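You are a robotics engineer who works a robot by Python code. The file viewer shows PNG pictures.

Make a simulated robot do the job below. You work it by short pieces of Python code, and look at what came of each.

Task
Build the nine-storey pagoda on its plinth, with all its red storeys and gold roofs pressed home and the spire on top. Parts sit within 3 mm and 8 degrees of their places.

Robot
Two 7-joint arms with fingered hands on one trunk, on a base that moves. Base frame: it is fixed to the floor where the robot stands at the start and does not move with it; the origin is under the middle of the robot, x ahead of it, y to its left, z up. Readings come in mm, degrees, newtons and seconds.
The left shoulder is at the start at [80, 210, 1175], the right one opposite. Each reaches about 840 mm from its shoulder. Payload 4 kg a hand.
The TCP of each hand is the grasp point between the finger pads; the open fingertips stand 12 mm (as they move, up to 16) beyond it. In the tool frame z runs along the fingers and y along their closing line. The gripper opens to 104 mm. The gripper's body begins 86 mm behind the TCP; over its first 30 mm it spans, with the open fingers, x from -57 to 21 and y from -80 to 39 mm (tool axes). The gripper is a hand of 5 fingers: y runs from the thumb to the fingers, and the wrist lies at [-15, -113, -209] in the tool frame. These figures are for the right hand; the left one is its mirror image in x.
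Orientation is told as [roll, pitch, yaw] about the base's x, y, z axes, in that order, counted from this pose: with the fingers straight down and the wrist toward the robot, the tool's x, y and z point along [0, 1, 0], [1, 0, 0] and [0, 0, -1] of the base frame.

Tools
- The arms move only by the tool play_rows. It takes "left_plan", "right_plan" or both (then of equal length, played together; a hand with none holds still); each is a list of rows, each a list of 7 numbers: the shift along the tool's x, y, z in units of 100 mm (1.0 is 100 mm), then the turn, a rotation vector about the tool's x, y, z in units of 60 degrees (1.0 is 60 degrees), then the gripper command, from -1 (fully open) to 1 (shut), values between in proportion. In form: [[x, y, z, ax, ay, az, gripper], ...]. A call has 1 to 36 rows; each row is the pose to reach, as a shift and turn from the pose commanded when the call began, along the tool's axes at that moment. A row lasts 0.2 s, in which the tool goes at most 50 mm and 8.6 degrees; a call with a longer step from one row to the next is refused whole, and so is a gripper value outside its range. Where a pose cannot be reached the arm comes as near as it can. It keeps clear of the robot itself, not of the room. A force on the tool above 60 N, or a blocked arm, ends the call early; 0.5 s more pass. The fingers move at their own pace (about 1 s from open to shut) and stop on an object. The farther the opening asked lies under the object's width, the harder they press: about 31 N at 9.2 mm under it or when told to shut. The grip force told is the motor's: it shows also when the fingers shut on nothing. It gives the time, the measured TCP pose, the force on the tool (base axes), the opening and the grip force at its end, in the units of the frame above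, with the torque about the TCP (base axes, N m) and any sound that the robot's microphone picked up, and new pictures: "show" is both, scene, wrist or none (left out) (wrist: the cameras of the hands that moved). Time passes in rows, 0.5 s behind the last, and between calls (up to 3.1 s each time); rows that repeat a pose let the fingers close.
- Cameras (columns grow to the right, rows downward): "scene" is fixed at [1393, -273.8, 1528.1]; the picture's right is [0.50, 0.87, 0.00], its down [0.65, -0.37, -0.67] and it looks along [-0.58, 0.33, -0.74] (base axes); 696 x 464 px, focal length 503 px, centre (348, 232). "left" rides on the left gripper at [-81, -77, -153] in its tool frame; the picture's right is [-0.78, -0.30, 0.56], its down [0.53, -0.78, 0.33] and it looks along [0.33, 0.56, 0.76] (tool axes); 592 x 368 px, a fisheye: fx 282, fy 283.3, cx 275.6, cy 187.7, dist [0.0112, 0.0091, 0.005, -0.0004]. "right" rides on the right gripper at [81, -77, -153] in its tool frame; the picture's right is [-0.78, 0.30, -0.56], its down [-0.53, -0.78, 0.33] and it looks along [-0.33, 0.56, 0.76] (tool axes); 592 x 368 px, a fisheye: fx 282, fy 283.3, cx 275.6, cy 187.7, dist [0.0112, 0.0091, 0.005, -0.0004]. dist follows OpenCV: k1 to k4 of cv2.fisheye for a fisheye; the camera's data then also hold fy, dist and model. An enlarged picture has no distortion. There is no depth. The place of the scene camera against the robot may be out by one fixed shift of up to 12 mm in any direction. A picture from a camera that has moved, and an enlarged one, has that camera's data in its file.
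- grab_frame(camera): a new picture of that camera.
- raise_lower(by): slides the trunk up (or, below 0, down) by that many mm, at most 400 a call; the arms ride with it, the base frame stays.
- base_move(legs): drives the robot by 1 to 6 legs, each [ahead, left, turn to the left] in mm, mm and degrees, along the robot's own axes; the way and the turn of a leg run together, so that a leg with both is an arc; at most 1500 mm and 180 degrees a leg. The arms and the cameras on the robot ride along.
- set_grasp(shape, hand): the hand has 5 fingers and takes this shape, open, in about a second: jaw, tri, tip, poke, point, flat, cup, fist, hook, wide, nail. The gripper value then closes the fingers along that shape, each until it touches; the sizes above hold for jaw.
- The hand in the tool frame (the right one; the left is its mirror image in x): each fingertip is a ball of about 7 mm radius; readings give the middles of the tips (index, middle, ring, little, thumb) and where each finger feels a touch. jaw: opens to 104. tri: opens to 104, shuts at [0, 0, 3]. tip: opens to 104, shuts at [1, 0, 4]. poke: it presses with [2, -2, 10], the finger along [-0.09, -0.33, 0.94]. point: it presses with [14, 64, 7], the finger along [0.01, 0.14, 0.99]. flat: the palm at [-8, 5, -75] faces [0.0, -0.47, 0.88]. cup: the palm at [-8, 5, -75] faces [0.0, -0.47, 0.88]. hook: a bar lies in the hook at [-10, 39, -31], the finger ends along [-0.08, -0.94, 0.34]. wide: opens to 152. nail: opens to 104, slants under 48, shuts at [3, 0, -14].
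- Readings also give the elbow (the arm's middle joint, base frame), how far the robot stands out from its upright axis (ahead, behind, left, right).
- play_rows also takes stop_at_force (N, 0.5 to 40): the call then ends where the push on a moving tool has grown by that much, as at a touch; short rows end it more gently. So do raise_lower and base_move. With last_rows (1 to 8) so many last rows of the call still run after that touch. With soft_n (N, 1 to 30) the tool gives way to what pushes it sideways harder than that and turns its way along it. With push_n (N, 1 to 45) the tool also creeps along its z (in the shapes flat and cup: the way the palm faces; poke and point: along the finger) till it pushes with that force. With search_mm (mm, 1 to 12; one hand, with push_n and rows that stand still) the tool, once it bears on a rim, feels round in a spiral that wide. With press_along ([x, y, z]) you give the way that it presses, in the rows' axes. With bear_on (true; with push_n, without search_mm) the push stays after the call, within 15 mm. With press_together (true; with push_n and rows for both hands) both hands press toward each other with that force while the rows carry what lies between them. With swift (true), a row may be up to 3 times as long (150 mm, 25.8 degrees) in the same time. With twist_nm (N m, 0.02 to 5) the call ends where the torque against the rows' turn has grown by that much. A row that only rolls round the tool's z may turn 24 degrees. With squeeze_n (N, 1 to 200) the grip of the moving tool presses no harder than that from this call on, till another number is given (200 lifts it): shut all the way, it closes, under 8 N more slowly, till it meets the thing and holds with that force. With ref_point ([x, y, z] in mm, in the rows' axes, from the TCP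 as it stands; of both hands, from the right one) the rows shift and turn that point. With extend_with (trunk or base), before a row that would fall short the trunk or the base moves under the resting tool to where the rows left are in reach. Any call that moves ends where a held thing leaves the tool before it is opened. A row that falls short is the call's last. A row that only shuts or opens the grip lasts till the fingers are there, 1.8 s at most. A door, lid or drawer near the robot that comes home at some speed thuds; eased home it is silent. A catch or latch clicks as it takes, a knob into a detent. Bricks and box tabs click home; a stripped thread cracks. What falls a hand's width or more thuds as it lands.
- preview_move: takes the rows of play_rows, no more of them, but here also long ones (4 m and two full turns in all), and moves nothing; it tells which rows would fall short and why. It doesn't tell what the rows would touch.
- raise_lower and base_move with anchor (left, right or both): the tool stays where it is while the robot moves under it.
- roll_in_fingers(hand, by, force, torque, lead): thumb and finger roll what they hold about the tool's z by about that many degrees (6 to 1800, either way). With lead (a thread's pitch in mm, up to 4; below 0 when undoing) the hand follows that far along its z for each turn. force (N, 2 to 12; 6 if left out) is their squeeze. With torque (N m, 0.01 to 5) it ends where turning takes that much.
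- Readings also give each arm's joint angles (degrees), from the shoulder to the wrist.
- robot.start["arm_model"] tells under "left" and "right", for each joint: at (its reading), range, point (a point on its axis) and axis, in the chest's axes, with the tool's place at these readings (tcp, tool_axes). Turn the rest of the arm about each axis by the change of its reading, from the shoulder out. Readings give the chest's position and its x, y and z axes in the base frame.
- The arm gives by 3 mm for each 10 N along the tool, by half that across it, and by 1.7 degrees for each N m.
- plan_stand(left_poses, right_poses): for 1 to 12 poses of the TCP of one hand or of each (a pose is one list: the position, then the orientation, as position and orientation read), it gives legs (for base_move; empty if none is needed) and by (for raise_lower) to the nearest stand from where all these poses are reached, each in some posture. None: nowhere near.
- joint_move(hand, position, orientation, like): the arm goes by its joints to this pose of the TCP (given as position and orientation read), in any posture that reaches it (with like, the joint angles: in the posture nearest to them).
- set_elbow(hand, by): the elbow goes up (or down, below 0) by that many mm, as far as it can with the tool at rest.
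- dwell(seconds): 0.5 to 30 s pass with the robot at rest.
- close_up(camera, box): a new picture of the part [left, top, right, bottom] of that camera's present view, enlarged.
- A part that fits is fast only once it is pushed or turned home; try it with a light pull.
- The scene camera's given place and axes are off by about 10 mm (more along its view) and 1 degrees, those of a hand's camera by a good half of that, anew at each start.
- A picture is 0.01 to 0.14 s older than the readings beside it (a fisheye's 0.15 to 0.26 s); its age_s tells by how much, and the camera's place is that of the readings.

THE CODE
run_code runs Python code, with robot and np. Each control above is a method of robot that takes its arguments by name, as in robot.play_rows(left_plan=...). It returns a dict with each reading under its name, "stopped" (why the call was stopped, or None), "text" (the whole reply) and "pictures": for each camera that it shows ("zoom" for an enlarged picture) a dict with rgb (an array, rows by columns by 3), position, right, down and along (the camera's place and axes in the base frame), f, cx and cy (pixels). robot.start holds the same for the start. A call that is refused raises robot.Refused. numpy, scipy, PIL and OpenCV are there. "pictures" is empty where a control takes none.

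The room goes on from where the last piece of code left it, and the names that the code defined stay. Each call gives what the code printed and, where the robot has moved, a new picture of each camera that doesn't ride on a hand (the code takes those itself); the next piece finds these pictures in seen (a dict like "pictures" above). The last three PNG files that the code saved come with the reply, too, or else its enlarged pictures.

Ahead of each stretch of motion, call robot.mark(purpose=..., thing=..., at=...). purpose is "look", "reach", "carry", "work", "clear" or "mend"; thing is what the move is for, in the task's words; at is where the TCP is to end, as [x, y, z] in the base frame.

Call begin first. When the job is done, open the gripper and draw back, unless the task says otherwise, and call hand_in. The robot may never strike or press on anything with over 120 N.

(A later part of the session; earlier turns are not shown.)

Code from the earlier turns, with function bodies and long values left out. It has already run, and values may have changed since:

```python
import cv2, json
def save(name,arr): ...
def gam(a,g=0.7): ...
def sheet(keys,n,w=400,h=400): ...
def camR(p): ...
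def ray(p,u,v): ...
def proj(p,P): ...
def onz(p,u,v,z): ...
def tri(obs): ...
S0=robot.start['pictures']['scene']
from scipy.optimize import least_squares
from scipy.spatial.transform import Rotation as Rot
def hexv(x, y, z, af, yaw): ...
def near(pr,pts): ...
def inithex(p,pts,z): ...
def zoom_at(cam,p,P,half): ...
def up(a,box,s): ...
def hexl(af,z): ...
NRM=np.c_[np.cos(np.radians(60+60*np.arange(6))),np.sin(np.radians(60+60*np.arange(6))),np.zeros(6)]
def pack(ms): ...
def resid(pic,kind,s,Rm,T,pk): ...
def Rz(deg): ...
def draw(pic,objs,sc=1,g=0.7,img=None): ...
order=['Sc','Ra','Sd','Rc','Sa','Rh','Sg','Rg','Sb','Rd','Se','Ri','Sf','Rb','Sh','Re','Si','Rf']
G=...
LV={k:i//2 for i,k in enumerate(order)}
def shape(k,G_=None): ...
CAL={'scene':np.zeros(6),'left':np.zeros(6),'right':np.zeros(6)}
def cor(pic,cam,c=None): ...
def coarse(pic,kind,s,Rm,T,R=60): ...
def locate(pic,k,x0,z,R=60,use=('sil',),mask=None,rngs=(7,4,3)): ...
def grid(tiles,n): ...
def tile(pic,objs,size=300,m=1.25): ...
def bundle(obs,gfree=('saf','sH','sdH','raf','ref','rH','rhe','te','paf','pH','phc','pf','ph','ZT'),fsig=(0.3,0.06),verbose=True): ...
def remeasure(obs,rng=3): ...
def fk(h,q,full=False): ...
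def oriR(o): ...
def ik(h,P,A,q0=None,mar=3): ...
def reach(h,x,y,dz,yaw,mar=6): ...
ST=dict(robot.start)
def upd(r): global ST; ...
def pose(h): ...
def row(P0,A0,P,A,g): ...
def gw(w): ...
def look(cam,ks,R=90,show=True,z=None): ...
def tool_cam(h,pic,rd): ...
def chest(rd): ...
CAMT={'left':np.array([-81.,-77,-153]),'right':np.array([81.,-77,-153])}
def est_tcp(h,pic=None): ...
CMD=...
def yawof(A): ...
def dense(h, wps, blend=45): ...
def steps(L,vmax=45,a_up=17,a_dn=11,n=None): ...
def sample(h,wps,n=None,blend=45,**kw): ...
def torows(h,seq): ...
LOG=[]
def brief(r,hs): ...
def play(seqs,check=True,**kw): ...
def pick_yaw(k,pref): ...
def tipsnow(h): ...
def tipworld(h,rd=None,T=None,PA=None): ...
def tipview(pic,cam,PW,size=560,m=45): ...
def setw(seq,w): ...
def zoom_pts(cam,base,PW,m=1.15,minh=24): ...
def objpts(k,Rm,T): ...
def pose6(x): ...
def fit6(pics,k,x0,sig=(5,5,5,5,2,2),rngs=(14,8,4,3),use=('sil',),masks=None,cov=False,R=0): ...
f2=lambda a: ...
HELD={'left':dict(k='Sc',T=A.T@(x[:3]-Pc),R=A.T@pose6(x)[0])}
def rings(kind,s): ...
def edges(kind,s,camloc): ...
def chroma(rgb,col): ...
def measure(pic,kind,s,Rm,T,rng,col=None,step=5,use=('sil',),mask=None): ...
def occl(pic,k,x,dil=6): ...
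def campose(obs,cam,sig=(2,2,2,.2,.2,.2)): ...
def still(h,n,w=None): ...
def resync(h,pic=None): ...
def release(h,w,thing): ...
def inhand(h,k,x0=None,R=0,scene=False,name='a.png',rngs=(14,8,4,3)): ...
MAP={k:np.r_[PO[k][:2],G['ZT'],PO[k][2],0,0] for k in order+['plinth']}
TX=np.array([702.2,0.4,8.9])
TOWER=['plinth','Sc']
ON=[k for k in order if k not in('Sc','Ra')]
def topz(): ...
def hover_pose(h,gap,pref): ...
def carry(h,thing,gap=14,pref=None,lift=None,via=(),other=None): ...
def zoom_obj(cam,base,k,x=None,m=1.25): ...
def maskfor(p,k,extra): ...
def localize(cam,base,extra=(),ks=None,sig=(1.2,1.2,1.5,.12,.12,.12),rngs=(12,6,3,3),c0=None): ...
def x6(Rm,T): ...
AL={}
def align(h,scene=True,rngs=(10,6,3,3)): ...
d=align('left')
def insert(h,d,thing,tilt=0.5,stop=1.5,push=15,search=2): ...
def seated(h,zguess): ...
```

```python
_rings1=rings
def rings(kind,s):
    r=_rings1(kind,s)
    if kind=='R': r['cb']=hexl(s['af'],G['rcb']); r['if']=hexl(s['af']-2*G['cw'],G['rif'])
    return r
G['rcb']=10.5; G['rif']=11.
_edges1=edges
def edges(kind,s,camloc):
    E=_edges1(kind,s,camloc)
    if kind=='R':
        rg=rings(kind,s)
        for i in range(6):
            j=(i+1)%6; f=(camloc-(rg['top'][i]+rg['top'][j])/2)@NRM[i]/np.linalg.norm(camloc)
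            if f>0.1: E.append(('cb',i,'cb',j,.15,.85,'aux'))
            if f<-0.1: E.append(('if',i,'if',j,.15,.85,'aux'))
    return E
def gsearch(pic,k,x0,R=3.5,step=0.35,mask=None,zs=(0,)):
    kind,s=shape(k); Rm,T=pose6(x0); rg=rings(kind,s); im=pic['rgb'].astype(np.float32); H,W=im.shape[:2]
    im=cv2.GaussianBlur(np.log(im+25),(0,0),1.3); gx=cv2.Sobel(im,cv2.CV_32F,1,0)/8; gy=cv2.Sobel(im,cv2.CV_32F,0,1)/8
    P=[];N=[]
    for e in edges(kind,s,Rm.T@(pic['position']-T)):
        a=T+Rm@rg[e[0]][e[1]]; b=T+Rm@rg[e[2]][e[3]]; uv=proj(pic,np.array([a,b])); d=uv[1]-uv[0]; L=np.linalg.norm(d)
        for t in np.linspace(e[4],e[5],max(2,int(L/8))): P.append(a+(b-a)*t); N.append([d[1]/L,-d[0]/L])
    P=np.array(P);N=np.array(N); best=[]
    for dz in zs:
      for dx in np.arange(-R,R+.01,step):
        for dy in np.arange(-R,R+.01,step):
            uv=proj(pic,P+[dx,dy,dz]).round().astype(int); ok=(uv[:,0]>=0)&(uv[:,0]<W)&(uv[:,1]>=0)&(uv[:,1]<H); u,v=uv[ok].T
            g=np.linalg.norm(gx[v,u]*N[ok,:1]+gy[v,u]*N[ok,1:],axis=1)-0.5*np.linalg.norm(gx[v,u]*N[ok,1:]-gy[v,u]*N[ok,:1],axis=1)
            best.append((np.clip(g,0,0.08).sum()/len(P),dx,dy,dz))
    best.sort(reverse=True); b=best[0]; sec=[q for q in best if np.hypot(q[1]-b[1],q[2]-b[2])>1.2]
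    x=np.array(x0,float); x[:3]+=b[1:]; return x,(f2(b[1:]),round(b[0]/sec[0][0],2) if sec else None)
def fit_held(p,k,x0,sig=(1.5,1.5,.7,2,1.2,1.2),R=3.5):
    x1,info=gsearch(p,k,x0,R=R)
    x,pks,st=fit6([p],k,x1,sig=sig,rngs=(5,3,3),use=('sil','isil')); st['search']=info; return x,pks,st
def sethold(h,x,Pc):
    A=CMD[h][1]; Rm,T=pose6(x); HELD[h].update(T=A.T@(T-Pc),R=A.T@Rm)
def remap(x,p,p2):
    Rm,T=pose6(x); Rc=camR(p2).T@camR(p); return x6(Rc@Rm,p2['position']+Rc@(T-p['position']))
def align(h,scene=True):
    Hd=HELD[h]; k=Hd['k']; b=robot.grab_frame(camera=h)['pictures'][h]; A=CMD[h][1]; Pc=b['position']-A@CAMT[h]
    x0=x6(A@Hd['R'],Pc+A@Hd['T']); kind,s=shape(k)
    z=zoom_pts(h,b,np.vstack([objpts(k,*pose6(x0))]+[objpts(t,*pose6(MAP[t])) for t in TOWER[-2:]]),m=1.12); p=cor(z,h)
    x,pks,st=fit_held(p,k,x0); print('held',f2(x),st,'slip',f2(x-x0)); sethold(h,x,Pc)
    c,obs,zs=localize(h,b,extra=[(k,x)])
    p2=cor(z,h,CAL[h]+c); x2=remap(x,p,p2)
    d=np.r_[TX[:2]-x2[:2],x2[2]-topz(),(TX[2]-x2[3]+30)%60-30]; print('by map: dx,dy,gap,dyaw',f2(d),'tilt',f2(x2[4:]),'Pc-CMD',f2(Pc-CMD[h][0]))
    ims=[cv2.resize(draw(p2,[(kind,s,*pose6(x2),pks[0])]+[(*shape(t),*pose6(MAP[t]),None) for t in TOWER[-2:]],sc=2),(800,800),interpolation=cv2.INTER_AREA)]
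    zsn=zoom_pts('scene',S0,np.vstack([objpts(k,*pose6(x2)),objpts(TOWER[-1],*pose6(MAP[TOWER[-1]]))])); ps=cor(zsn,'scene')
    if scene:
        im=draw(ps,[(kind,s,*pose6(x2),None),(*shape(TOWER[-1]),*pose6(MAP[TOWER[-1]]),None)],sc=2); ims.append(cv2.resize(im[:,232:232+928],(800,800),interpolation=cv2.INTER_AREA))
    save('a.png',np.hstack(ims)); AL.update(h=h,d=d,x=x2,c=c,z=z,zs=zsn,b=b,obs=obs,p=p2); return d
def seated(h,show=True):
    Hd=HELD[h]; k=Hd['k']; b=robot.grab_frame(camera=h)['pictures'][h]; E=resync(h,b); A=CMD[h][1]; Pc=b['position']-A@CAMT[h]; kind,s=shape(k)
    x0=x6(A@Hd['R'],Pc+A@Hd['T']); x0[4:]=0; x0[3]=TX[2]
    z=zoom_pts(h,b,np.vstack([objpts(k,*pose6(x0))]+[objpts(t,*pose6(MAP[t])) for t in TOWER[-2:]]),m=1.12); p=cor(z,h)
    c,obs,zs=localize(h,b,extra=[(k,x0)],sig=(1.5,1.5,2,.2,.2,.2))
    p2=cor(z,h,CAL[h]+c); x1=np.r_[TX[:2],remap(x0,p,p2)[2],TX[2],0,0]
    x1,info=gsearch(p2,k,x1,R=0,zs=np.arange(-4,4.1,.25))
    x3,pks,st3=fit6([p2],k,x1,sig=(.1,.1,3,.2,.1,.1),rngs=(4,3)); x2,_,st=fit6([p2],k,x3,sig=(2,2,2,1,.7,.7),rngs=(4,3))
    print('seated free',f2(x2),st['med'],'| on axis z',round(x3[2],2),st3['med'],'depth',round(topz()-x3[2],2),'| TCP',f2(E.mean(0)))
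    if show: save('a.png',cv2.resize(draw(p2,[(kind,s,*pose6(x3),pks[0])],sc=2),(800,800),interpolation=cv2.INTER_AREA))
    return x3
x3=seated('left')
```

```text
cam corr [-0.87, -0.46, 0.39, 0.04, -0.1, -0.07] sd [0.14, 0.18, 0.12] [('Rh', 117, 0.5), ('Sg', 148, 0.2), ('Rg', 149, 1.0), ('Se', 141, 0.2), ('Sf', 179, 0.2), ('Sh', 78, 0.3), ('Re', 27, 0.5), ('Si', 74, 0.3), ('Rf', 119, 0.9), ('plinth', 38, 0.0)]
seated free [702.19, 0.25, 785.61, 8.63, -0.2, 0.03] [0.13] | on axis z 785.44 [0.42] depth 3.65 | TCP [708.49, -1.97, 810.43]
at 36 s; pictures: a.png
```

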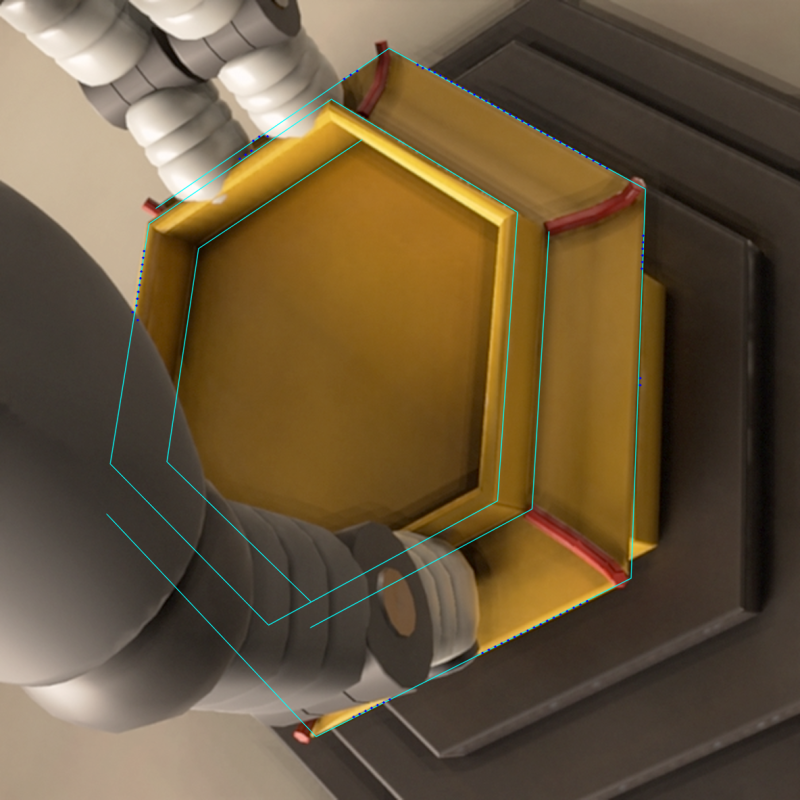

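```python
NAME={k:('red storey %d'%(LV[k]+1) if k[0]=='S' else 'gold roof %d'%(LV[k]+1)) for k in order}; NAME['spire']='spire'
def commit(h,z):
    k=HELD[h]['k']; MAP[k]=np.r_[TX[:2],z,TX[2],0,0]; TOWER.append(k)
commit('left',785.5)
DZ={'left':0.,'right':0.}; OFFT={'left':np.array([0.,0.,0.]),'right':np.array([0.,0.,0.])}
def grasp_pose(h,k,pref):
    kind,s=shape(k); yw=pick_yaw(k,pref); A=oriR([0,0,yw])
    z=G['ZT']+(max(s['H']-8,20.5)+6.9 if kind=='S' else 24.9)+DZ[h]
    return np.r_[MAP[k][:2],z]+A@OFFT[h],A
def open_for(k): return shape(k)[1]['af']+(16 if k[0]=='S' else 11)
def reach_seq(h,k,pref,rise=None,via=(),w0=None,zc=None):
    Pg,Ag=grasp_pose(h,k,pref); P,A,w=CMD[h]; wo=open_for(k)
    if abs(wo-w)<3.5: wo=w
    end=Pg+([0,0,0] if k[0]=='S' else [0,0,14]); wps=[]
    if rise: wps.append(([P[0],P[1],P[2]+rise],oriR([0,0,yawof(A)]),0))
    wps+=[(v,Ag,0) for v in via]+[([Pg[0],Pg[1],zc or Pg[2]+75],Ag,0),(end,Ag,0)]
    seq=sample(h,wps,a_dn=8); seq=[(p,a,w if (i<3 and rise) else wo) for i,(p,a,_) in enumerate(seq)]
    if k[0]=='S': seq+=[(end,Ag,wo),(end,Ag,0)]
    return seq,Pg
def reach_to(h,k,pref,other=None,**kw):
    seq,Pg=reach_seq(h,k,pref,**kw); robot.mark(purpose='reach',thing=NAME[k],at=Pg.tolist())
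    if k in ON: ON.remove(k)
    seqs={h:seq}
    if other: seqs.update(other)
    return play(seqs,squeeze_n=20)
release('left',72,NAME['Ra'])
r=reach_to('left','Sd',35,rise=45)
```

```text
t 37.8 stopped None []
  left [709.6, -1.1, 810.0] [-0.1, -0.9, 6.9] cmd [708.6  -1.9 810.2] F [-1.7, -0.9, -0.8] T [0.05, -0.01, 0.0] w 72.4 gf 0.1 tips [[-9.0, 43.1, 3.5], [9.3, 42.8, 5.0], [0.0, -44.9, 3.3]] q [-16.1, -7.3, -24.0, 120.4, -7.1, -76.0, 5.6] elb [321.9, -7.2, 879.5]
  | left_mean force: [-0.95, -0.13, 0.43]
  | left_touch: [-, -, -, -, [0.0, -38.9, 2.9]]
  | right_mean force: [0.0, -0.27, -0.1]
  | left joints allow a turn about the tool's z of: [240.0, -60.0]
t 41.9 stopped None []
  left [905.1, 132.6, 756.4] [0.7, 0.0, 34.5] cmd [903.6 131.8 755.6] F [0.2, -0.7, -0.4] T [0.0, -0.04, 0.01] w 48.6 gf 20.2 tips [[-9.5, 30.6, 3.9], [9.5, 31.4, 4.2], [-0.1, -33.0, 3.6]] q [-18.7, 31.4, -18.8, 67.4, -10.7, -66.0, 34.1] elb [506.0, 64.4, 909.5]
  | left_mean force: [0.04, -0.07, -0.04]
  | left_touch: [[-8.7, 25.8, 3.4], [9.4, 26.4, 3.6], -, -, [-0.1, -28.8, 3.2]]
  | right_mean force: [-0.14, 0.3, 0.03]
  | left joints allow a turn about the tool's z of: [100.0, -80.0]
at 42 s; pictures: scene
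```

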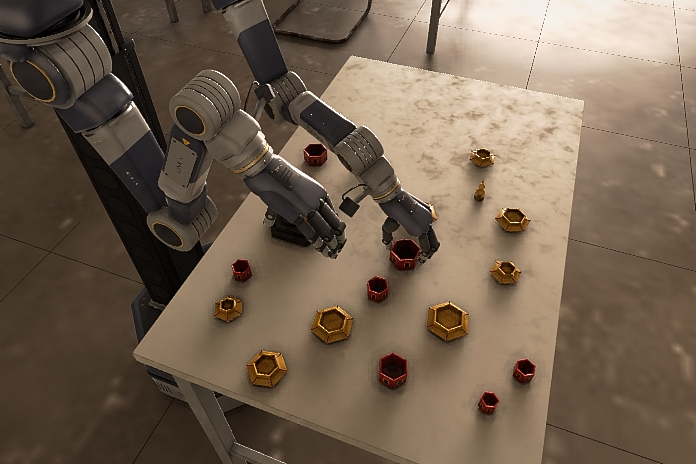

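```python
def inhand(h,k,scene=False,R=9):
    b=robot.grab_frame(camera=h)['pictures'][h]; A=CMD[h][1]; Pc=b['position']-A@CAMT[h]
    x0=MAP[k].copy(); z=zoom_pts(h,b,objpts(k,*pose6(x0)),m=1.4); p=cor(z,h)
    x1,info=gsearch(p,k,x0,R=R,step=0.5)
    x,pks,st=fit6([p],k,x1,sig=(3,3,1,5,1.,1.),rngs=(8,5,3,3)); print('in hand',k,f2(x),st,'moved',f2(x-x0),info)
    HELD[h]=dict(k=k); sethold(h,x,Pc); print(' tool T',f2(HELD[h]['T']),'Pc-CMD',f2(Pc-CMD[h][0]))
    kind,s=shape(k); Rm,T=pose6(x); ims=[tile(p,[(kind,s,Rm,T,pks[0])],500,m=1.3)]
    if scene:
        zs=zoom_pts('scene',S0,objpts(k,Rm,T)); ims.append(tile(cor(zs,'scene'),[(kind,s,Rm,T,None)],500,m=1.8))
    save('b.png',np.hstack(ims)); return x
x=inhand('left','Sd',scene=True)
```

```text
in hand Sd [904.33, 132.63, 726.57, -25.11, 0.05, 0.8] {'n': [133], 'med': [0.36], 'sd': [0.12, 0.2, 0.24, 0.38, 0.65, 0.58]} moved [0.75, 0.85, 0.19, 0.59, 0.05, 0.8] ([1.0, 1.0, 0.0], np.float64(1.16))
 tool T [2.06, -0.84, 26.43] Pc-CMD [2.6, -0.37, -2.61]
at 42 s; pictures: b.png
```

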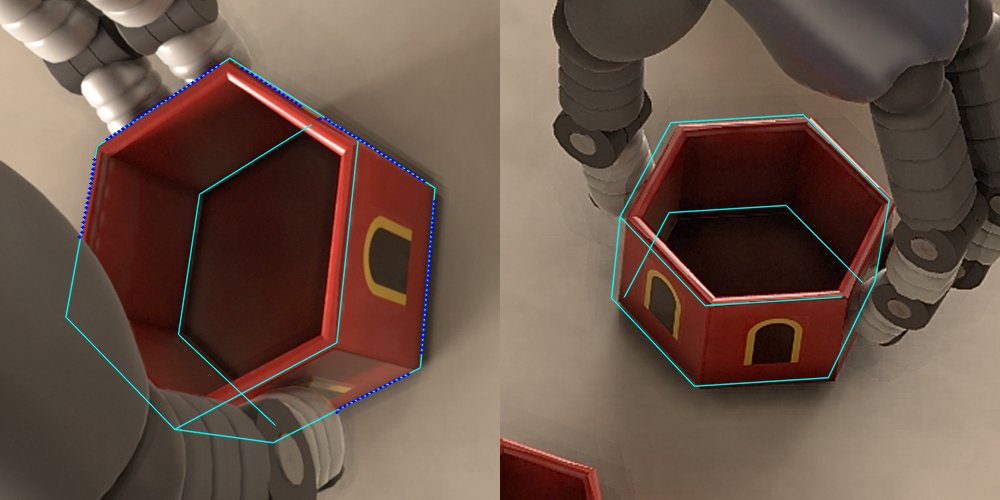

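```python
CAMR={'left':np.array([[-0.7771,-0.2958,0.5555],[0.5342,-0.7768,0.3335],[0.3328,0.556,0.7617]]),'right':np.array([[-0.7771,0.2958,-0.5555],[-0.5342,-0.7768,0.3335],[-0.3328,0.556,0.7617]])}
def orth(M): U,_,Vt=np.linalg.svd(M); return U@Vt
def camtool(h,b): A=orth(camR(b).T@CAMR[h]); return b['position']-A@CAMT[h],A
def sethold(h,x,b):
    Pc,A=camtool(h,b); Rm,T=pose6(x); HELD[h].update(T=A.T@(T-Pc),R=A.T@Rm)
def heldguess(h,b):
    Pc,A=camtool(h,b); return x6(A@HELD[h]['R'],Pc+A@HELD[h]['T'])
def track(h,b):
    Pc,A=camtool(h,b); return 'Pc-CMD',f2(Pc-CMD[h][0]),'rot',f2(np.degrees(Rot.from_matrix(A@CMD[h][1].T).as_rotvec()))
def inhand(h,k,scene=False,R=9):
    b=robot.grab_frame(camera=h)['pictures'][h]
    x0=MAP[k].copy(); z=zoom_pts(h,b,objpts(k,*pose6(x0)),m=1.4); p=cor(z,h)
    x1,info=gsearch(p,k,x0,R=R,step=0.5)
    x,pks,st=fit6([p],k,x1,sig=(3,3,1,5,1.,1.),rngs=(8,5,3,3)); print('in hand',k,f2(x),st,'moved',f2(x-x0),info)
    HELD[h]=dict(k=k); sethold(h,x,b); print(' tool T',f2(HELD[h]['T']),*track(h,b))
    kind,s=shape(k); Rm,T=pose6(x); ims=[tile(p,[(kind,s,Rm,T,pks[0])],500,m=1.3)]
    if scene:
        zs=zoom_pts('scene',S0,objpts(k,Rm,T)); ims.append(tile(cor(zs,'scene'),[(kind,s,Rm,T,None)],500,m=1.8))
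    save('b.png',np.hstack(ims)); return x
def align(h,scene=False):
    k=HELD[h]['k']; b=robot.grab_frame(camera=h)['pictures'][h]; x0=heldguess(h,b); kind,s=shape(k)
    z=zoom_pts(h,b,np.vstack([objpts(k,*pose6(x0))]+[objpts(t,*pose6(MAP[t])) for t in TOWER[-2:]]),m=1.12); p=cor(z,h)
    x,pks,st=fit_held(p,k,x0); print('held',f2(x),st,'slip',f2(x-x0)); sethold(h,x,b)
    c,obs,zs=localize(h,b,extra=[(k,x)])
    p2=cor(z,h,CAL[h]+c); x2=remap(x,p,p2)
    d=np.r_[TX[:2]-x2[:2],x2[2]-topz(),(TX[2]-x2[3]+30)%60-30]; print('by map: dx,dy,gap,dyaw',f2(d),'tilt',f2(x2[4:]),*track(h,b))
    ims=[cv2.resize(draw(p2,[(kind,s,*pose6(x2),pks[0])]+[(*shape(t),*pose6(MAP[t]),None) for t in TOWER[-(1 if kind=='S' else 2):][:1]],sc=2),(800,800),interpolation=cv2.INTER_AREA)]
    zsn=zoom_pts('scene',S0,np.vstack([objpts(k,*pose6(x2)),objpts(TOWER[-1],*pose6(MAP[TOWER[-1]]))])); ps=cor(zsn,'scene')
    if scene:
        im=draw(ps,[(kind,s,*pose6(x2),None),(*shape(TOWER[-1]),*pose6(MAP[TOWER[-1]]),None)],sc=2); ims.append(cv2.resize(im[:,232:232+928],(800,800),interpolation=cv2.INTER_AREA))
    save('a.png',np.hstack(ims)); AL.update(h=h,d=d,x=x2,c=c,z=z,zs=zsn,b=b,obs=obs,p=p2); return d
def seated(h,show=True):
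    k=HELD[h]['k']; b=robot.grab_frame(camera=h)['pictures'][h]; E=resync(h,b); kind,s=shape(k)
    x0=heldguess(h,b); x0[4:]=0; x0[3]=TX[2]
    z=zoom_pts(h,b,np.vstack([objpts(k,*pose6(x0))]+[objpts(t,*pose6(MAP[t])) for t in TOWER[-2:]]),m=1.12); p=cor(z,h)
    c,obs,zs=localize(h,b,extra=[(k,x0)],sig=(1.5,1.5,2,.2,.2,.2))
    p2=cor(z,h,CAL[h]+c); x1=np.r_[TX[:2],remap(x0,p,p2)[2],TX[2],0,0]
    x1,info=gsearch(p2,k,x1,R=0,zs=np.arange(-4,4.1,.25))
    x3,pks,st3=fit6([p2],k,x1,sig=(.1,.1,3,.2,.1,.1),rngs=(4,3)); x2,_,st=fit6([p2],k,x3,sig=(2,2,2,1,.7,.7),rngs=(4,3))
    print('seated free',f2(x2),st['med'],'| on axis z',round(x3[2],2),st3['med'],'depth',round(topz()-x3[2],2),'| TCP',f2(E.mean(0)))
    if show: save('c.png',cv2.resize(draw(p2,[(kind,s,*pose6(x3),pks[0])],sc=2),(600,600),interpolation=cv2.INTER_AREA))
    return x3
x=inhand('left','Sd')
r=carry('left',NAME['Sd'])
```

```text
in hand Sd [904.33, 132.63, 726.57, -25.09, 0.05, 0.81] {'n': [133], 'med': [0.37], 'sd': [0.12, 0.2, 0.24, 0.38, 0.65, 0.58]} moved [0.75, 0.85, 0.19, 0.61, 0.05, 0.81] ([1.0, 1.0, 0.0], np.float64(1.18))
 tool T [-0.45, -0.23, 27.31] Pc-CMD [0.89, 1.1, -1.73] rot [0.52, 0.44, 0.27]
hover [702.4   0.9 846.9] 8.563244093379126
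t 44.7 stopped None []
  left [702.8, 2.3, 848.2] [0.4, 0.2, 8.4] cmd [702.4   0.9 846.9] F [-0.4, -0.7, -0.3] T [0.01, -0.01, 0.0] w 45.9 gf 19.8 tips [[-9.5, 30.6, 3.9], [9.5, 31.4, 4.2], [-0.5, -32.2, 2.6]] q [-18.0, -1.7, -24.1, 125.3, -7.5, -87.5, 8.6] elb [350.5, 6.7, 876.0]
  | left_touch: [[-8.8, 26.8, 4.1], [8.9, 26.2, 3.9], -, -, [0.0, -27.5, 2.5]]
  | left joints allow a turn about the tool's z of: [240.0, -50.0]
at 45 s; pictures: scene, b.png
```

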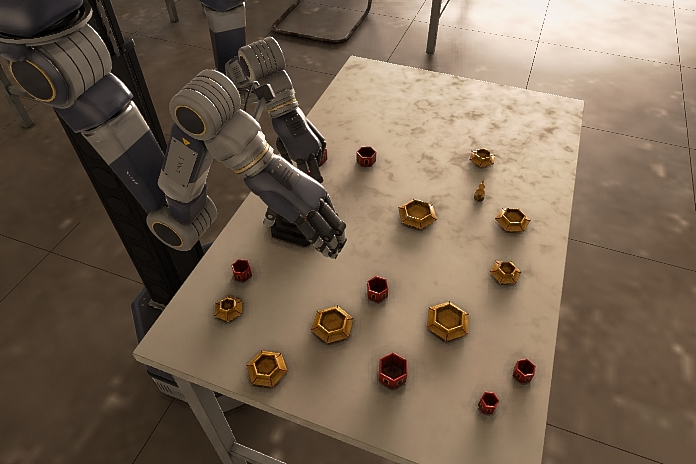

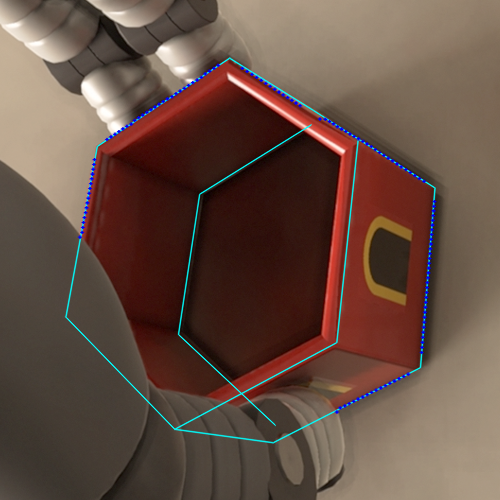

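```python
d=align('left')
```

```text
held [702.7, 2.52, 820.16, -51.4, -0.9, 1.42] {'n': [171], 'med': [0.38], 'sd': [0.14, 0.15, 0.27, 0.39, 0.32, 0.36], 'search': ([1.4, 0.7, 0.0], np.float64(1.24))} slip [0.94, 0.5, 0.17, -0.28, -1.13, 0.44]
cam corr [-0.36, -1.63, -0.34, -0.04, -0.11, -0.01] sd [0.16, 0.2, 0.14] [('Rh', 117, 0.4), ('Sg', 143, 0.2), ('Rg', 152, 1.0), ('Se', 130, 0.1), ('Sf', 175, 0.2), ('Sh', 74, 0.3), ('Si', 72, 0.3), ('Rf', 108, 0.8), ('plinth', 37, 0.6), ('Ra', 137, 0.8)]
by map: dx,dy,gap,dyaw [-1.84, -1.21, 15.4, 0.37] tilt [-1.0, 1.44] Pc-CMD [-0.23, 1.38, 0.41] rot [0.5, 0.44, -0.02]
at 45 s; pictures: a.png
```

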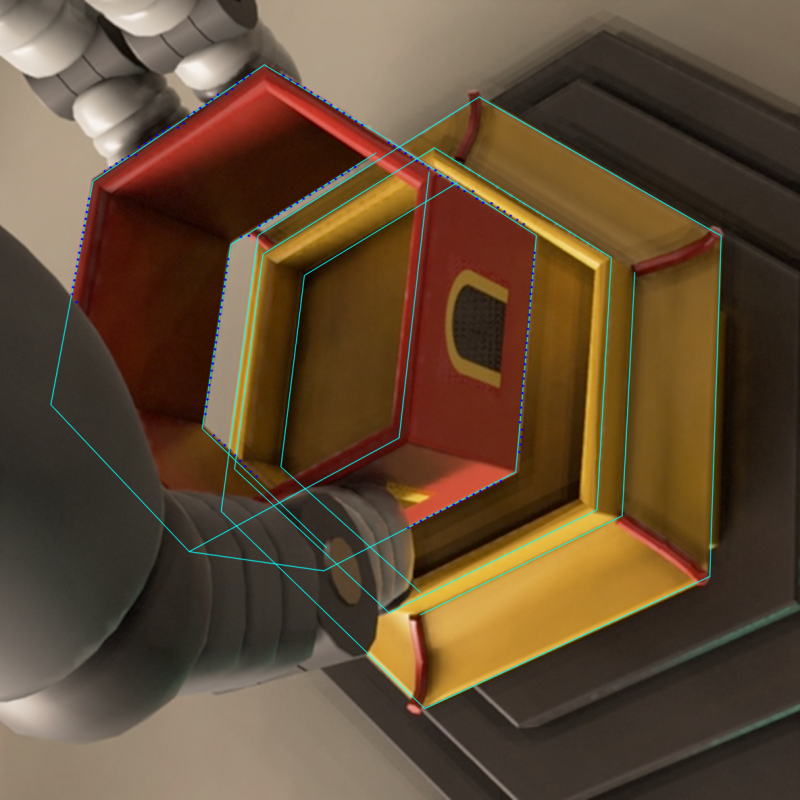

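```python
r=insert('left',d,NAME['Sd'],tilt=0.7)
```

```text
t 45.8 stopped None []
  left [699.7, -0.5, 833.7] [0.8, -0.9, 9.0] cmd [700.   -0.7 833. ] F [-0.4, -0.5, 0.4] T [-0.02, 0.0, 0.0] w 45.2 gf 20.4 tips [[-8.7, 29.9, 4.1], [9.5, 31.4, 4.2], [-0.3, -33.0, 3.2]] q [-18.3, -5.8, -24.2, 124.5, -10.0, -81.9, 9.0] elb [330.6, -1.3, 879.8]
  | left_touch: [[-9.0, 25.6, 3.8], [8.6, 26.8, 4.3], -, -, [0.1, -27.2, 2.7]]
  | left joints allow a turn about the tool's z of: [240.0, -50.0]
t 48.0 stopped stopped in row 1 (left hand): it sank and bears again, or is held from two sides; the commanded pose is now the measured one [('heard', 'snap')]
  left [701.2, -0.1, 826.4] [0.6, 1.0, 9.8] cmd [700.   -0.7 833. ] F [-0.3, -2.7, 2.4] T [0.01, -0.05, 0.03] w 45.1 gf 19.6 tips [[-8.7, 29.9, 4.1], [9.3, 30.0, 4.0], [1.2, -33.6, 3.1]] q [-18.2, -4.6, -24.3, 122.8, -9.4, -83.2, 10.0] elb [336.0, -1.4, 875.8]
  | left_mean force: [-1.34, -1.36, 6.42]
  | left_touch: [[-9.4, 25.0, 4.4], [9.1, 25.7, 3.9], -, -, [0.7, -27.5, 3.2]]
  | right_mean force: [0.03, -0.06, 0.03]
  | left joints allow a turn about the tool's z of: [240.0, -50.0]
  | the left tool went since the first touch: [0.7, -0.2, -0.8]
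  | heard: snap
  | stopped in row 1 (left hand): it sank and bears again, or is held from two sides; the commanded pose is now the measured one
sank 7.3
at 48 s; pictures: scene
```

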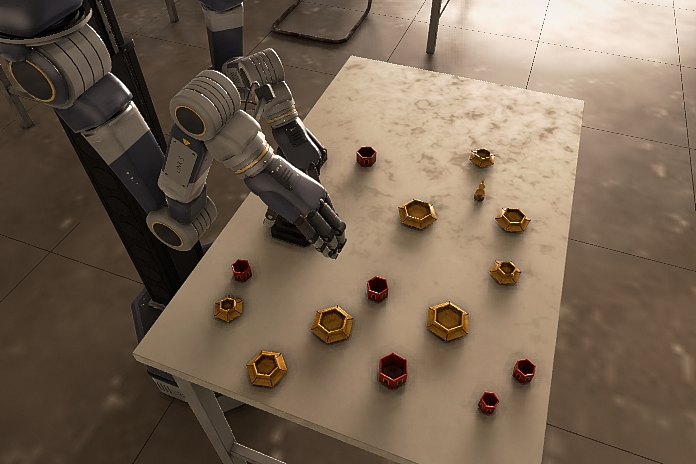

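```python
x3=seated('left')
```

```text
cam corr [-0.09, 0.54, 0.84, 0.06, 0.02, 0.02] sd [0.14, 0.16, 0.12] [('Rh', 120, 0.6), ('Sg', 155, 0.3), ('Rg', 148, 1.0), ('Se', 139, 0.2), ('Sf', 174, 0.2), ('Sh', 78, 0.3), ('Re', 48, 0.6), ('Si', 78, 0.3), ('Rf', 123, 0.6), ('plinth', 38, 0.3), ('Ra', 75, 0.5)]
seated free [703.02, 0.96, 796.91, 8.62, -0.3, -0.24] [0.35] | on axis z 797.97 [0.78] depth 7.61 | TCP [701.14, -0.65, 826.32]
at 48 s; pictures: c.png
```

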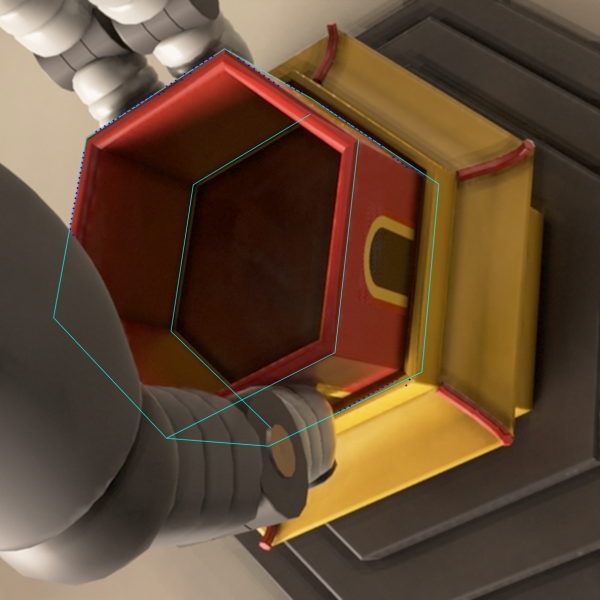

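```python
commit('left',797.7); G['rif']=12.
release('left',68,NAME['Sd'])
r=reach_to('left','Rc',20,rise=45)
```

```text
t 49.5 stopped None []
  left [701.5, -0.4, 825.3] [0.6, 1.3, 9.8] cmd [701.4  -0.6 826.2] F [-0.1, -0.2, 1.0] T [0.0, 0.04, 0.03] w 67.9 gf 0.0 tips [[-8.8, 40.1, 4.4], [9.1, 40.7, 4.6], [-0.6, -41.7, 3.0]] q [-18.2, -4.5, -24.3, 122.6, -9.5, -83.3, 10.0] elb [335.8, 2.9, 871.2]
  | left_mean force: [-0.14, -0.46, 0.9]
  | right_mean force: [0.06, 0.04, -0.21]
  | left joints allow a turn about the tool's z of: [240.0, -50.0]
t 52.3 stopped None []
  left [818.8, 227.5, 763.1] [0.0, 0.2, 6.1] cmd [818.  226.8 765.3] F [0.7, 0.3, -0.8] T [-0.04, 0.01, 0.0] w 67.9 gf 0.1 tips [[-8.8, 40.4, 3.8], [9.1, 40.7, 4.6], [-0.6, -41.7, 3.0]] q [0.6, 23.9, -8.5, 78.4, 19.6, -68.7, -27.0] elb [455.6, 77.2, 891.1]
  | left joints allow a turn about the tool's z of: [90.0, -150.0]
at 52 s; pictures: scene
```

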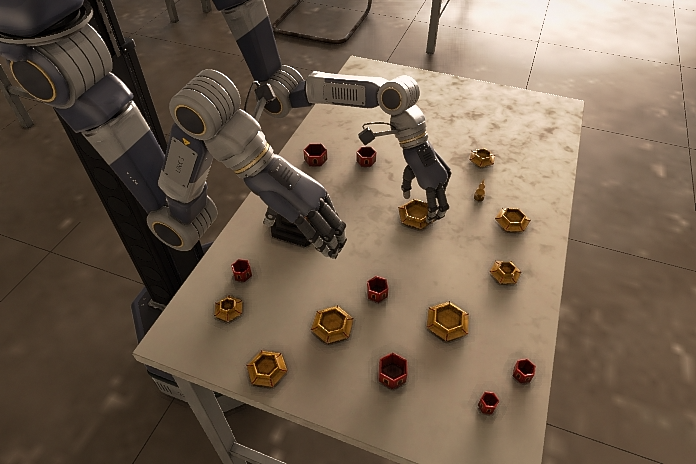

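```python
def prepick(h,k):
    b=robot.grab_frame(camera=h)['pictures'][h]; Pc,A=camtool(h,b)
    c,obs,zs=localize(h,b,ks=ON+[k],sig=(1.5,1.5,1.5,.15,.15,.15))
    z=zs[k]; p=cor(z,h,CAL[h]+c); x,pks,st=fit6([p],k,MAP[k],sig=(3,3,.05,3,.05,.05),rngs=(8,4,3)); MAP[k]=x
    Pc=Pc+p['position']-cor(z,h)['position']
    Pg,Ag=grasp_pose(h,k,yawof(CMD[h][1])); D=Pg-Pc; print('roof',f2(x),st['med'],'to go',f2(D),*track(h,b),'tips',tipsnow(h)[[0,1,4]].round(1).tolist())
    save('b.png',tile(p,[(*shape(k),*pose6(x),pks[0])],500,m=1.4)); return D,Rot.from_matrix(Ag@A.T).as_rotvec()
def pinch(h,D,rv):
    P,A,w=CMD[h]; seq=[]
    for fl,fz in ((.6,.35),(1,.75),(1,.95),(1,1),(1,1)): seq.append((P+D*[fl,fl,fz],Rot.from_rotvec(rv*fl).as_matrix()@A,w))
    seq.append((seq[-1][0],seq[-1][1],0))
    return play({h:seq},squeeze_n=20)
D,rv=prepick('left','Rc'); print(np.degrees(rv))
```

```text
cam corr [-1.71, -0.59, 0.48, -0.03, 0.11, 0.01] sd [0.2, 0.43, 0.27] [('Se', 216, 0.2), ('Re', 113, 1.9), ('Rc', 118, 0.2)]
roof [817.93, 226.86, 726.37, 6.12, -0.01, 0.01] [0.22] to go [-0.48, -1.17, -11.87] Pc-CMD [-0.65, -0.1, -2.91] rot [0.01, 0.21, -0.01] tips [[-8.2, 40.4, 5.3], [9.9, 40.3, 5.3], [0.6, -42.1, 4.3]]
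[-0.  -0.2  0. ]
at 52 s; pictures: scene, b.png
```

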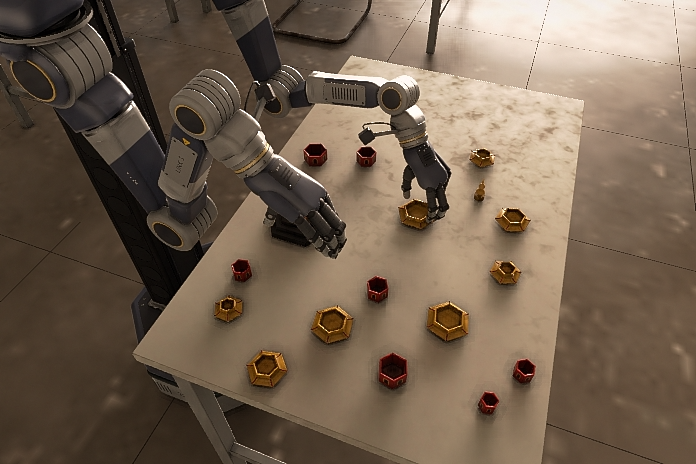

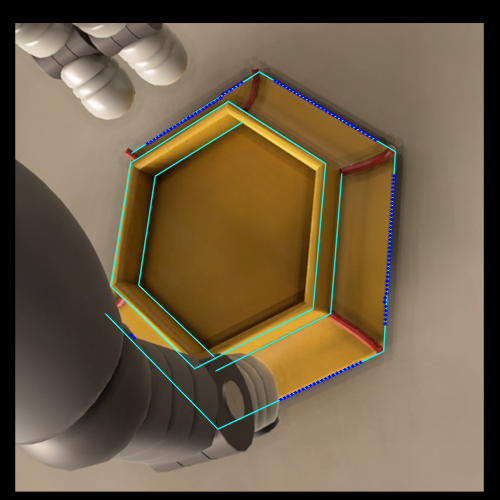

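```python
r=pinch('left',D,rv)
```

```text
t 54.8 stopped None []
  left [817.4, 225.8, 751.8] [0.0, 0.1, 6.1] cmd [817.5 225.7 753.4] F [0.1, 1.1, -0.1] T [0.03, -0.02, 0.01] w 46.9 gf 20.0 tips [[-8.2, 30.1, 4.0], [8.5, 30.3, 3.9], [0.1, -33.8, 3.4]] q [0.6, 23.2, -8.5, 77.0, 19.8, -66.7, -27.6] elb [451.5, 77.0, 890.4]
  | left_mean force: [-0.01, 0.03, 0.08]
  | left_touch: [[-8.7, 26.3, 4.5], [9.3, 26.3, 6.3], -, -, [0.2, -30.0, 2.8]]
  | right_mean force: [0.04, -0.05, -0.3]
  | left joints allow a turn about the tool's z of: [90.0, -150.0]
at 55 s; pictures: scene
```

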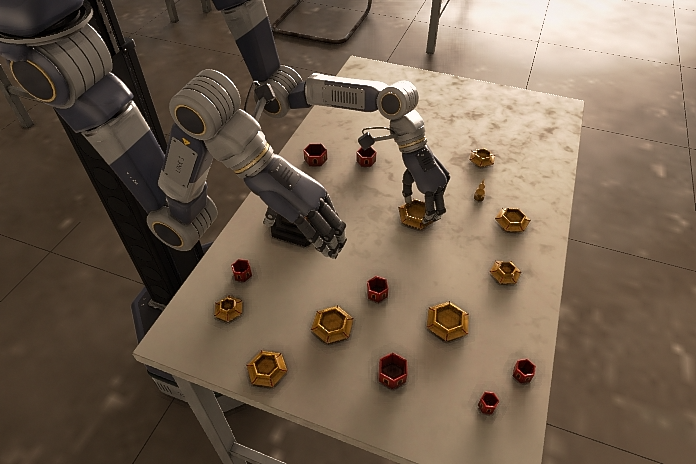

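```python
x=inhand('left','Rc')
def firm(h): return ST[h+'_gripper_force']>12 and all(ST[h+'_touch'][i] is not None for i in (0,1,4))
print(ST['left_touch'],firm('left'))
if firm('left'): r=carry('left',NAME['Rc'])
```

```text
in hand Rc [817.82, 225.65, 726.38, 6.08, -0.87, 0.18] {'n': [103], 'med': [0.13], 'sd': [0.26, 0.21, 0.45, 0.36, 0.44, 0.54]} moved [-0.11, -1.21, 0.0, -0.04, -0.86, 0.17] ([0.5, -0.5, 0.0], np.float64(1.04))
 tool T [-0.89, 0.13, 24.37] Pc-CMD [0.14, 0.82, -2.65] rot [0.11, 0.29, -0.01]
[[-8.7, 26.3, 4.5], [9.3, 26.3, 6.3], None, None, [0.2, -30.0, 2.8]] True
hover [701.9   1.3 866.4] 8.918982489927947
t 57.5 stopped None []
  left [702.4, 1.6, 865.1] [0.0, -0.1, 8.9] cmd [701.9   1.3 866.4] F [0.0, 0.1, -0.2] T [-0.01, -0.02, -0.02] w 45.2 gf 19.8 tips [[-8.2, 30.1, 4.0], [8.9, 30.6, 4.1], [-1.4, -35.0, 3.4]] q [-18.8, 1.0, -24.0, 127.2, -7.0, -91.7, 9.8] elb [363.7, 11.6, 873.5]
  | left_touch: [[-9.1, 26.5, 3.7], [7.8, 26.5, 4.8], -, -, [-0.5, -29.4, 3.2]]
  | left joints allow a turn about the tool's z of: [240.0, -50.0]
at 58 s; pictures: scene, b.png
```

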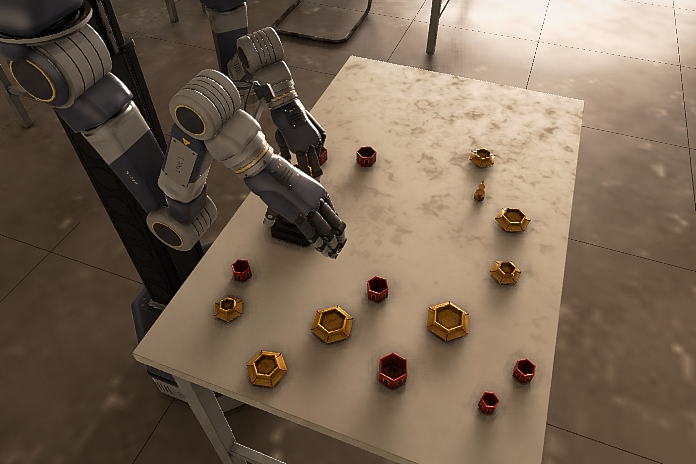

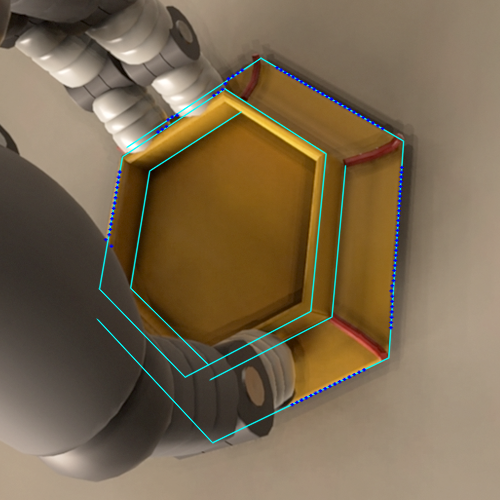

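```python
d=align('left')
```

```text
held [702.25, -0.97, 840.21, 9.42, -1.14, 0.0] {'n': [103], 'med': [0.25], 'sd': [0.27, 0.22, 0.42, 0.34, 0.48, 0.47], 'search': ([-0.35, -0.7, 0.0], np.float64(1.21))} slip [-0.67, -0.64, 0.1, 0.52, -0.26, -0.1]
cam corr [-2.14, 0.01, -0.76, 0.01, 0.01, 0.05] sd [0.14, 0.19, 0.14] [('Rh', 114, 0.3), ('Sg', 139, 0.3), ('Rg', 153, 1.1), ('Se', 127, 0.1), ('Ri', 141, 0.9), ('Sf', 176, 0.2), ('Sh', 72, 0.3), ('Si', 70, 0.4), ('Rf', 113, 0.8), ('Ra', 94, 0.4), ('Sd', 26, 0.6)]
by map: dx,dy,gap,dyaw [-0.01, -0.07, 13.94, -0.57] tilt [-1.16, -0.02] Pc-CMD [0.74, -0.77, -1.93] rot [0.09, 0.05, 0.0]
at 58 s; pictures: a.png
```

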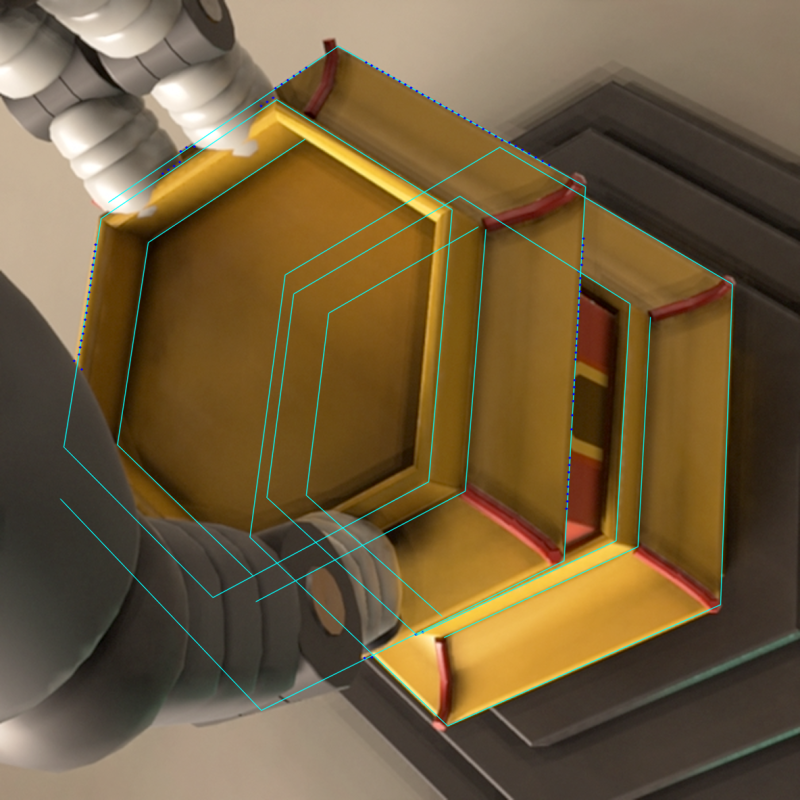

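```python
_edges2=edges
def edges(kind,s,camloc):
    E=_edges2(kind,s,camloc)
    if kind=='R': E+=[e[:6]+('any',) for e in E if e[0]=='eb']
    return E
def fit_held(p,k,x0,sig=(1.5,1.5,.7,2,1.,1.),R=3.5):
    x1,info=gsearch(p,k,x0,R=R)
    grey=(np.maximum(chroma(p['rgb'],'red'),chroma(p['rgb'],'gold'))<0.3).astype(np.uint8); grey=cv2.erode(grey,np.ones((13,13),np.uint8))
    x,pks,st=fit6([p],k,x1,sig=sig,rngs=(5,3,3),use=('sil','isil','any'),masks=[grey]); st['search']=info; return x,pks,st
d=align('left')
if np.hypot(*d[:2])<1.2: r=insert('left',d,NAME['Rc'],tilt=0.3)
```

```text
held [702.28, -0.95, 840.17, 9.2, -1.25, -0.2] {'n': [167], 'med': [0.2], 'sd': [0.19, 0.18, 0.35, 0.27, 0.33, 0.43], 'search': ([0.7, 0.35, 0.0], np.float64(1.26))} slip [0.04, 0.02, -0.03, -0.22, -0.11, -0.2]
cam corr [-2.11, 0.02, -0.75, 0.01, 0.02, 0.05] sd [0.14, 0.19, 0.14] [('Rh', 114, 0.3), ('Sg', 139, 0.3), ('Rg', 153, 1.2), ('Se', 127, 0.1), ('Ri', 142, 0.9), ('Sf', 176, 0.2), ('Sh', 72, 0.4), ('Si', 70, 0.4), ('Rf', 113, 0.6), ('Ra', 93, 0.4), ('Sd', 26, 0.6)]
by map: dx,dy,gap,dyaw [-0.05, -0.09, 13.88, -0.35] tilt [-1.27, -0.22] Pc-CMD [0.74, -0.77, -1.93] rot [0.09, 0.05, 0.0]
t 58.7 stopped None []
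  left [702.2, 1.6, 854.3] [0.3, 0.4, 8.4] cmd [701.9   1.  854. ] F [-0.2, -0.8, -0.6] T [-0.01, 0.0, -0.03] w 45.2 gf 19.9 tips [[-8.2, 30.1, 4.0], [8.9, 30.6, 4.1], [-1.4, -35.0, 3.4]] q [-18.5, -1.0, -23.6, 125.9, -7.1, -88.9, 8.6] elb [354.7, 10.5, 873.0]
  | left_touch: [[-9.1, 26.0, 4.3], [8.3, 26.5, 5.3], -, -, [-0.7, -30.0, 3.0]]
  | left joints allow a turn about the tool's z of: [240.0, -50.0]
t 60.5 stopped stopped in row 1 (left hand): it sank and bears again, or is held from two sides; the commanded pose is now the measured one [('heard', 'snap')]
  left [703.7, 1.9, 849.5] [0.2, -1.1, 8.3] cmd [701.9   1.  854. ] F [-2.4, -1.0, 2.0] T [-0.02, 0.1, 0.05] w 45.2 gf 19.6 tips [[-9.0, 28.4, 3.7], [9.2, 28.9, 3.9], [0.5, -36.2, 3.0]] q [-18.5, -3.1, -23.5, 126.0, -7.9, -85.5, 8.3] elb [344.0, 6.3, 875.7]
  | left_mean force: [-0.57, -0.65, 6.97]
  | left_touch: [[-8.3, 24.3, 4.5], [9.3, 24.8, 4.5], -, -, [0.2, -31.1, 2.9]]
  | right_mean force: [0.15, 0.01, 0.16]
  | left joints allow a turn about the tool's z of: [240.0, -50.0]
  | the left tool went since the first touch: [1.0, -0.5, -0.5]
  | heard: snap
  | stopped in row 1 (left hand): it sank and bears again, or is held from two sides; the commanded pose is now the measured one
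sank 4.8
at 60 s; pictures: scene, a.png
```

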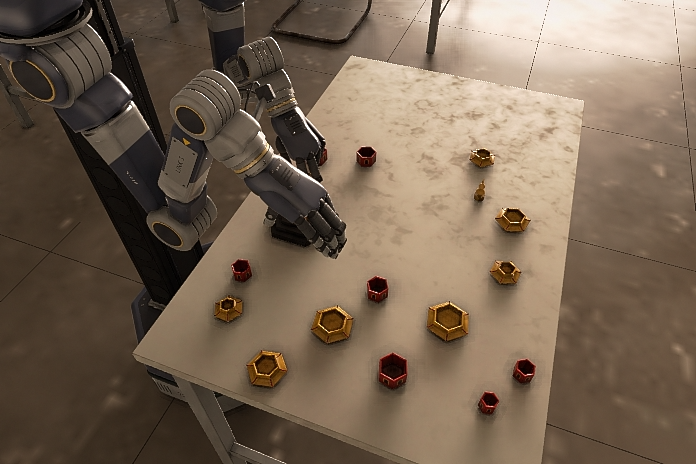

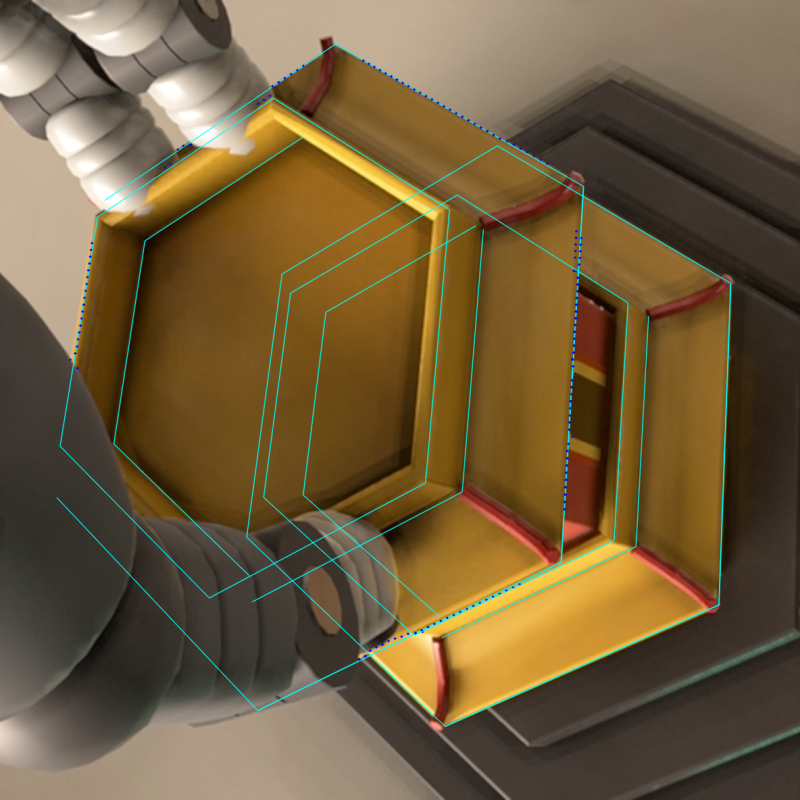

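```python
x3=seated('left')
```

```text
cam corr [0.43, -1.13, 0.58, 0.01, -0.1, -0.01] sd [0.22, 0.23, 0.16] [('Rh', 112, 0.6), ('Sg', 140, 0.3), ('Rg', 152, 1.1), ('Se', 130, 0.2), ('Sf', 176, 0.2), ('Sh', 72, 0.3), ('Si', 72, 0.3), ('Rf', 109, 0.7), ('Ra', 75, 0.5)]
seated free [702.56, 0.68, 823.42, 9.09, -0.32, 0.07] [0.3] | on axis z 823.99 [0.39] depth 4.05 | TCP [702.48, 1.15, 849.34]
at 60 s; pictures: c.png
```

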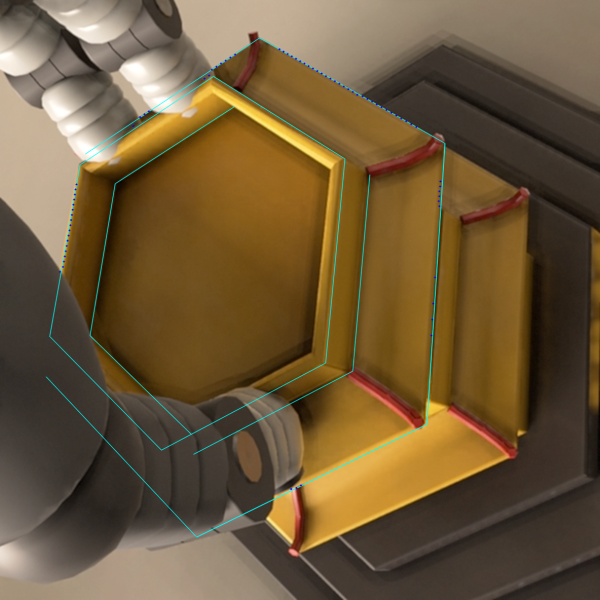

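```python
commit('left',823.9)
release('left',66,NAME['Rc'])
r=reach_to('left','Sa',30,rise=40,zc=865)
x=inhand('left','Sa')
if firm('left'): r=carry('left',NAME['Sa'])
```

```text
t 62.4 stopped None []
  left [703.9, 1.9, 849.5] [0.3, -1.2, 8.3] cmd [702.6   1.3 849.2] F [0.3, -0.2, -0.2] T [0.01, -0.01, 0.0] w 66.4 gf 0.0 tips [[-9.5, 40.2, 4.1], [9.2, 40.0, 3.1], [0.0, -41.2, 2.5]] q [-18.5, -3.3, -23.6, 126.1, -8.0, -85.3, 8.2] elb [344.0, 6.3, 875.7]
  | left_mean force: [-0.49, -0.07, 0.09]
  | right_mean force: [-0.15, -0.07, -0.07]
  | left joints allow a turn about the tool's z of: [240.0, -50.0]
Traceback (most recent call last):
  File "code57", line 4, in <module>
    r=reach_to('left','Sa',30,rise=40,zc=865)
  File "code44", line 26, in reach_to
    return play(seqs,squeeze_n=20)
  File "code17", line 51, in play
    if 'every row is in reach' not in pv['text']: raise RuntimeError(pv['text'])
                                                  ^^^^^^^^^^^^^^^^^^^^^^^^^^^^^^
RuntimeError: left hand would fall short: row 5, 6, 7 (row 5: the arm would meet the robot's body; short by 5.0 mm and 1.0 degrees; another posture of the arm reaches the last pose; with extend_with the robot looks for a place from which the rows are in reach)
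left fingertips at the last pose, as now bent (base frame): [[575.0, 134.0, 750.0], [566.0, 149.0, 750.0], [517.0, 139.0, 810.0], [511.0, 148.0, 817.0], [499.0, 100.0, 751.0]]
at 62 s; pictures: scene
```

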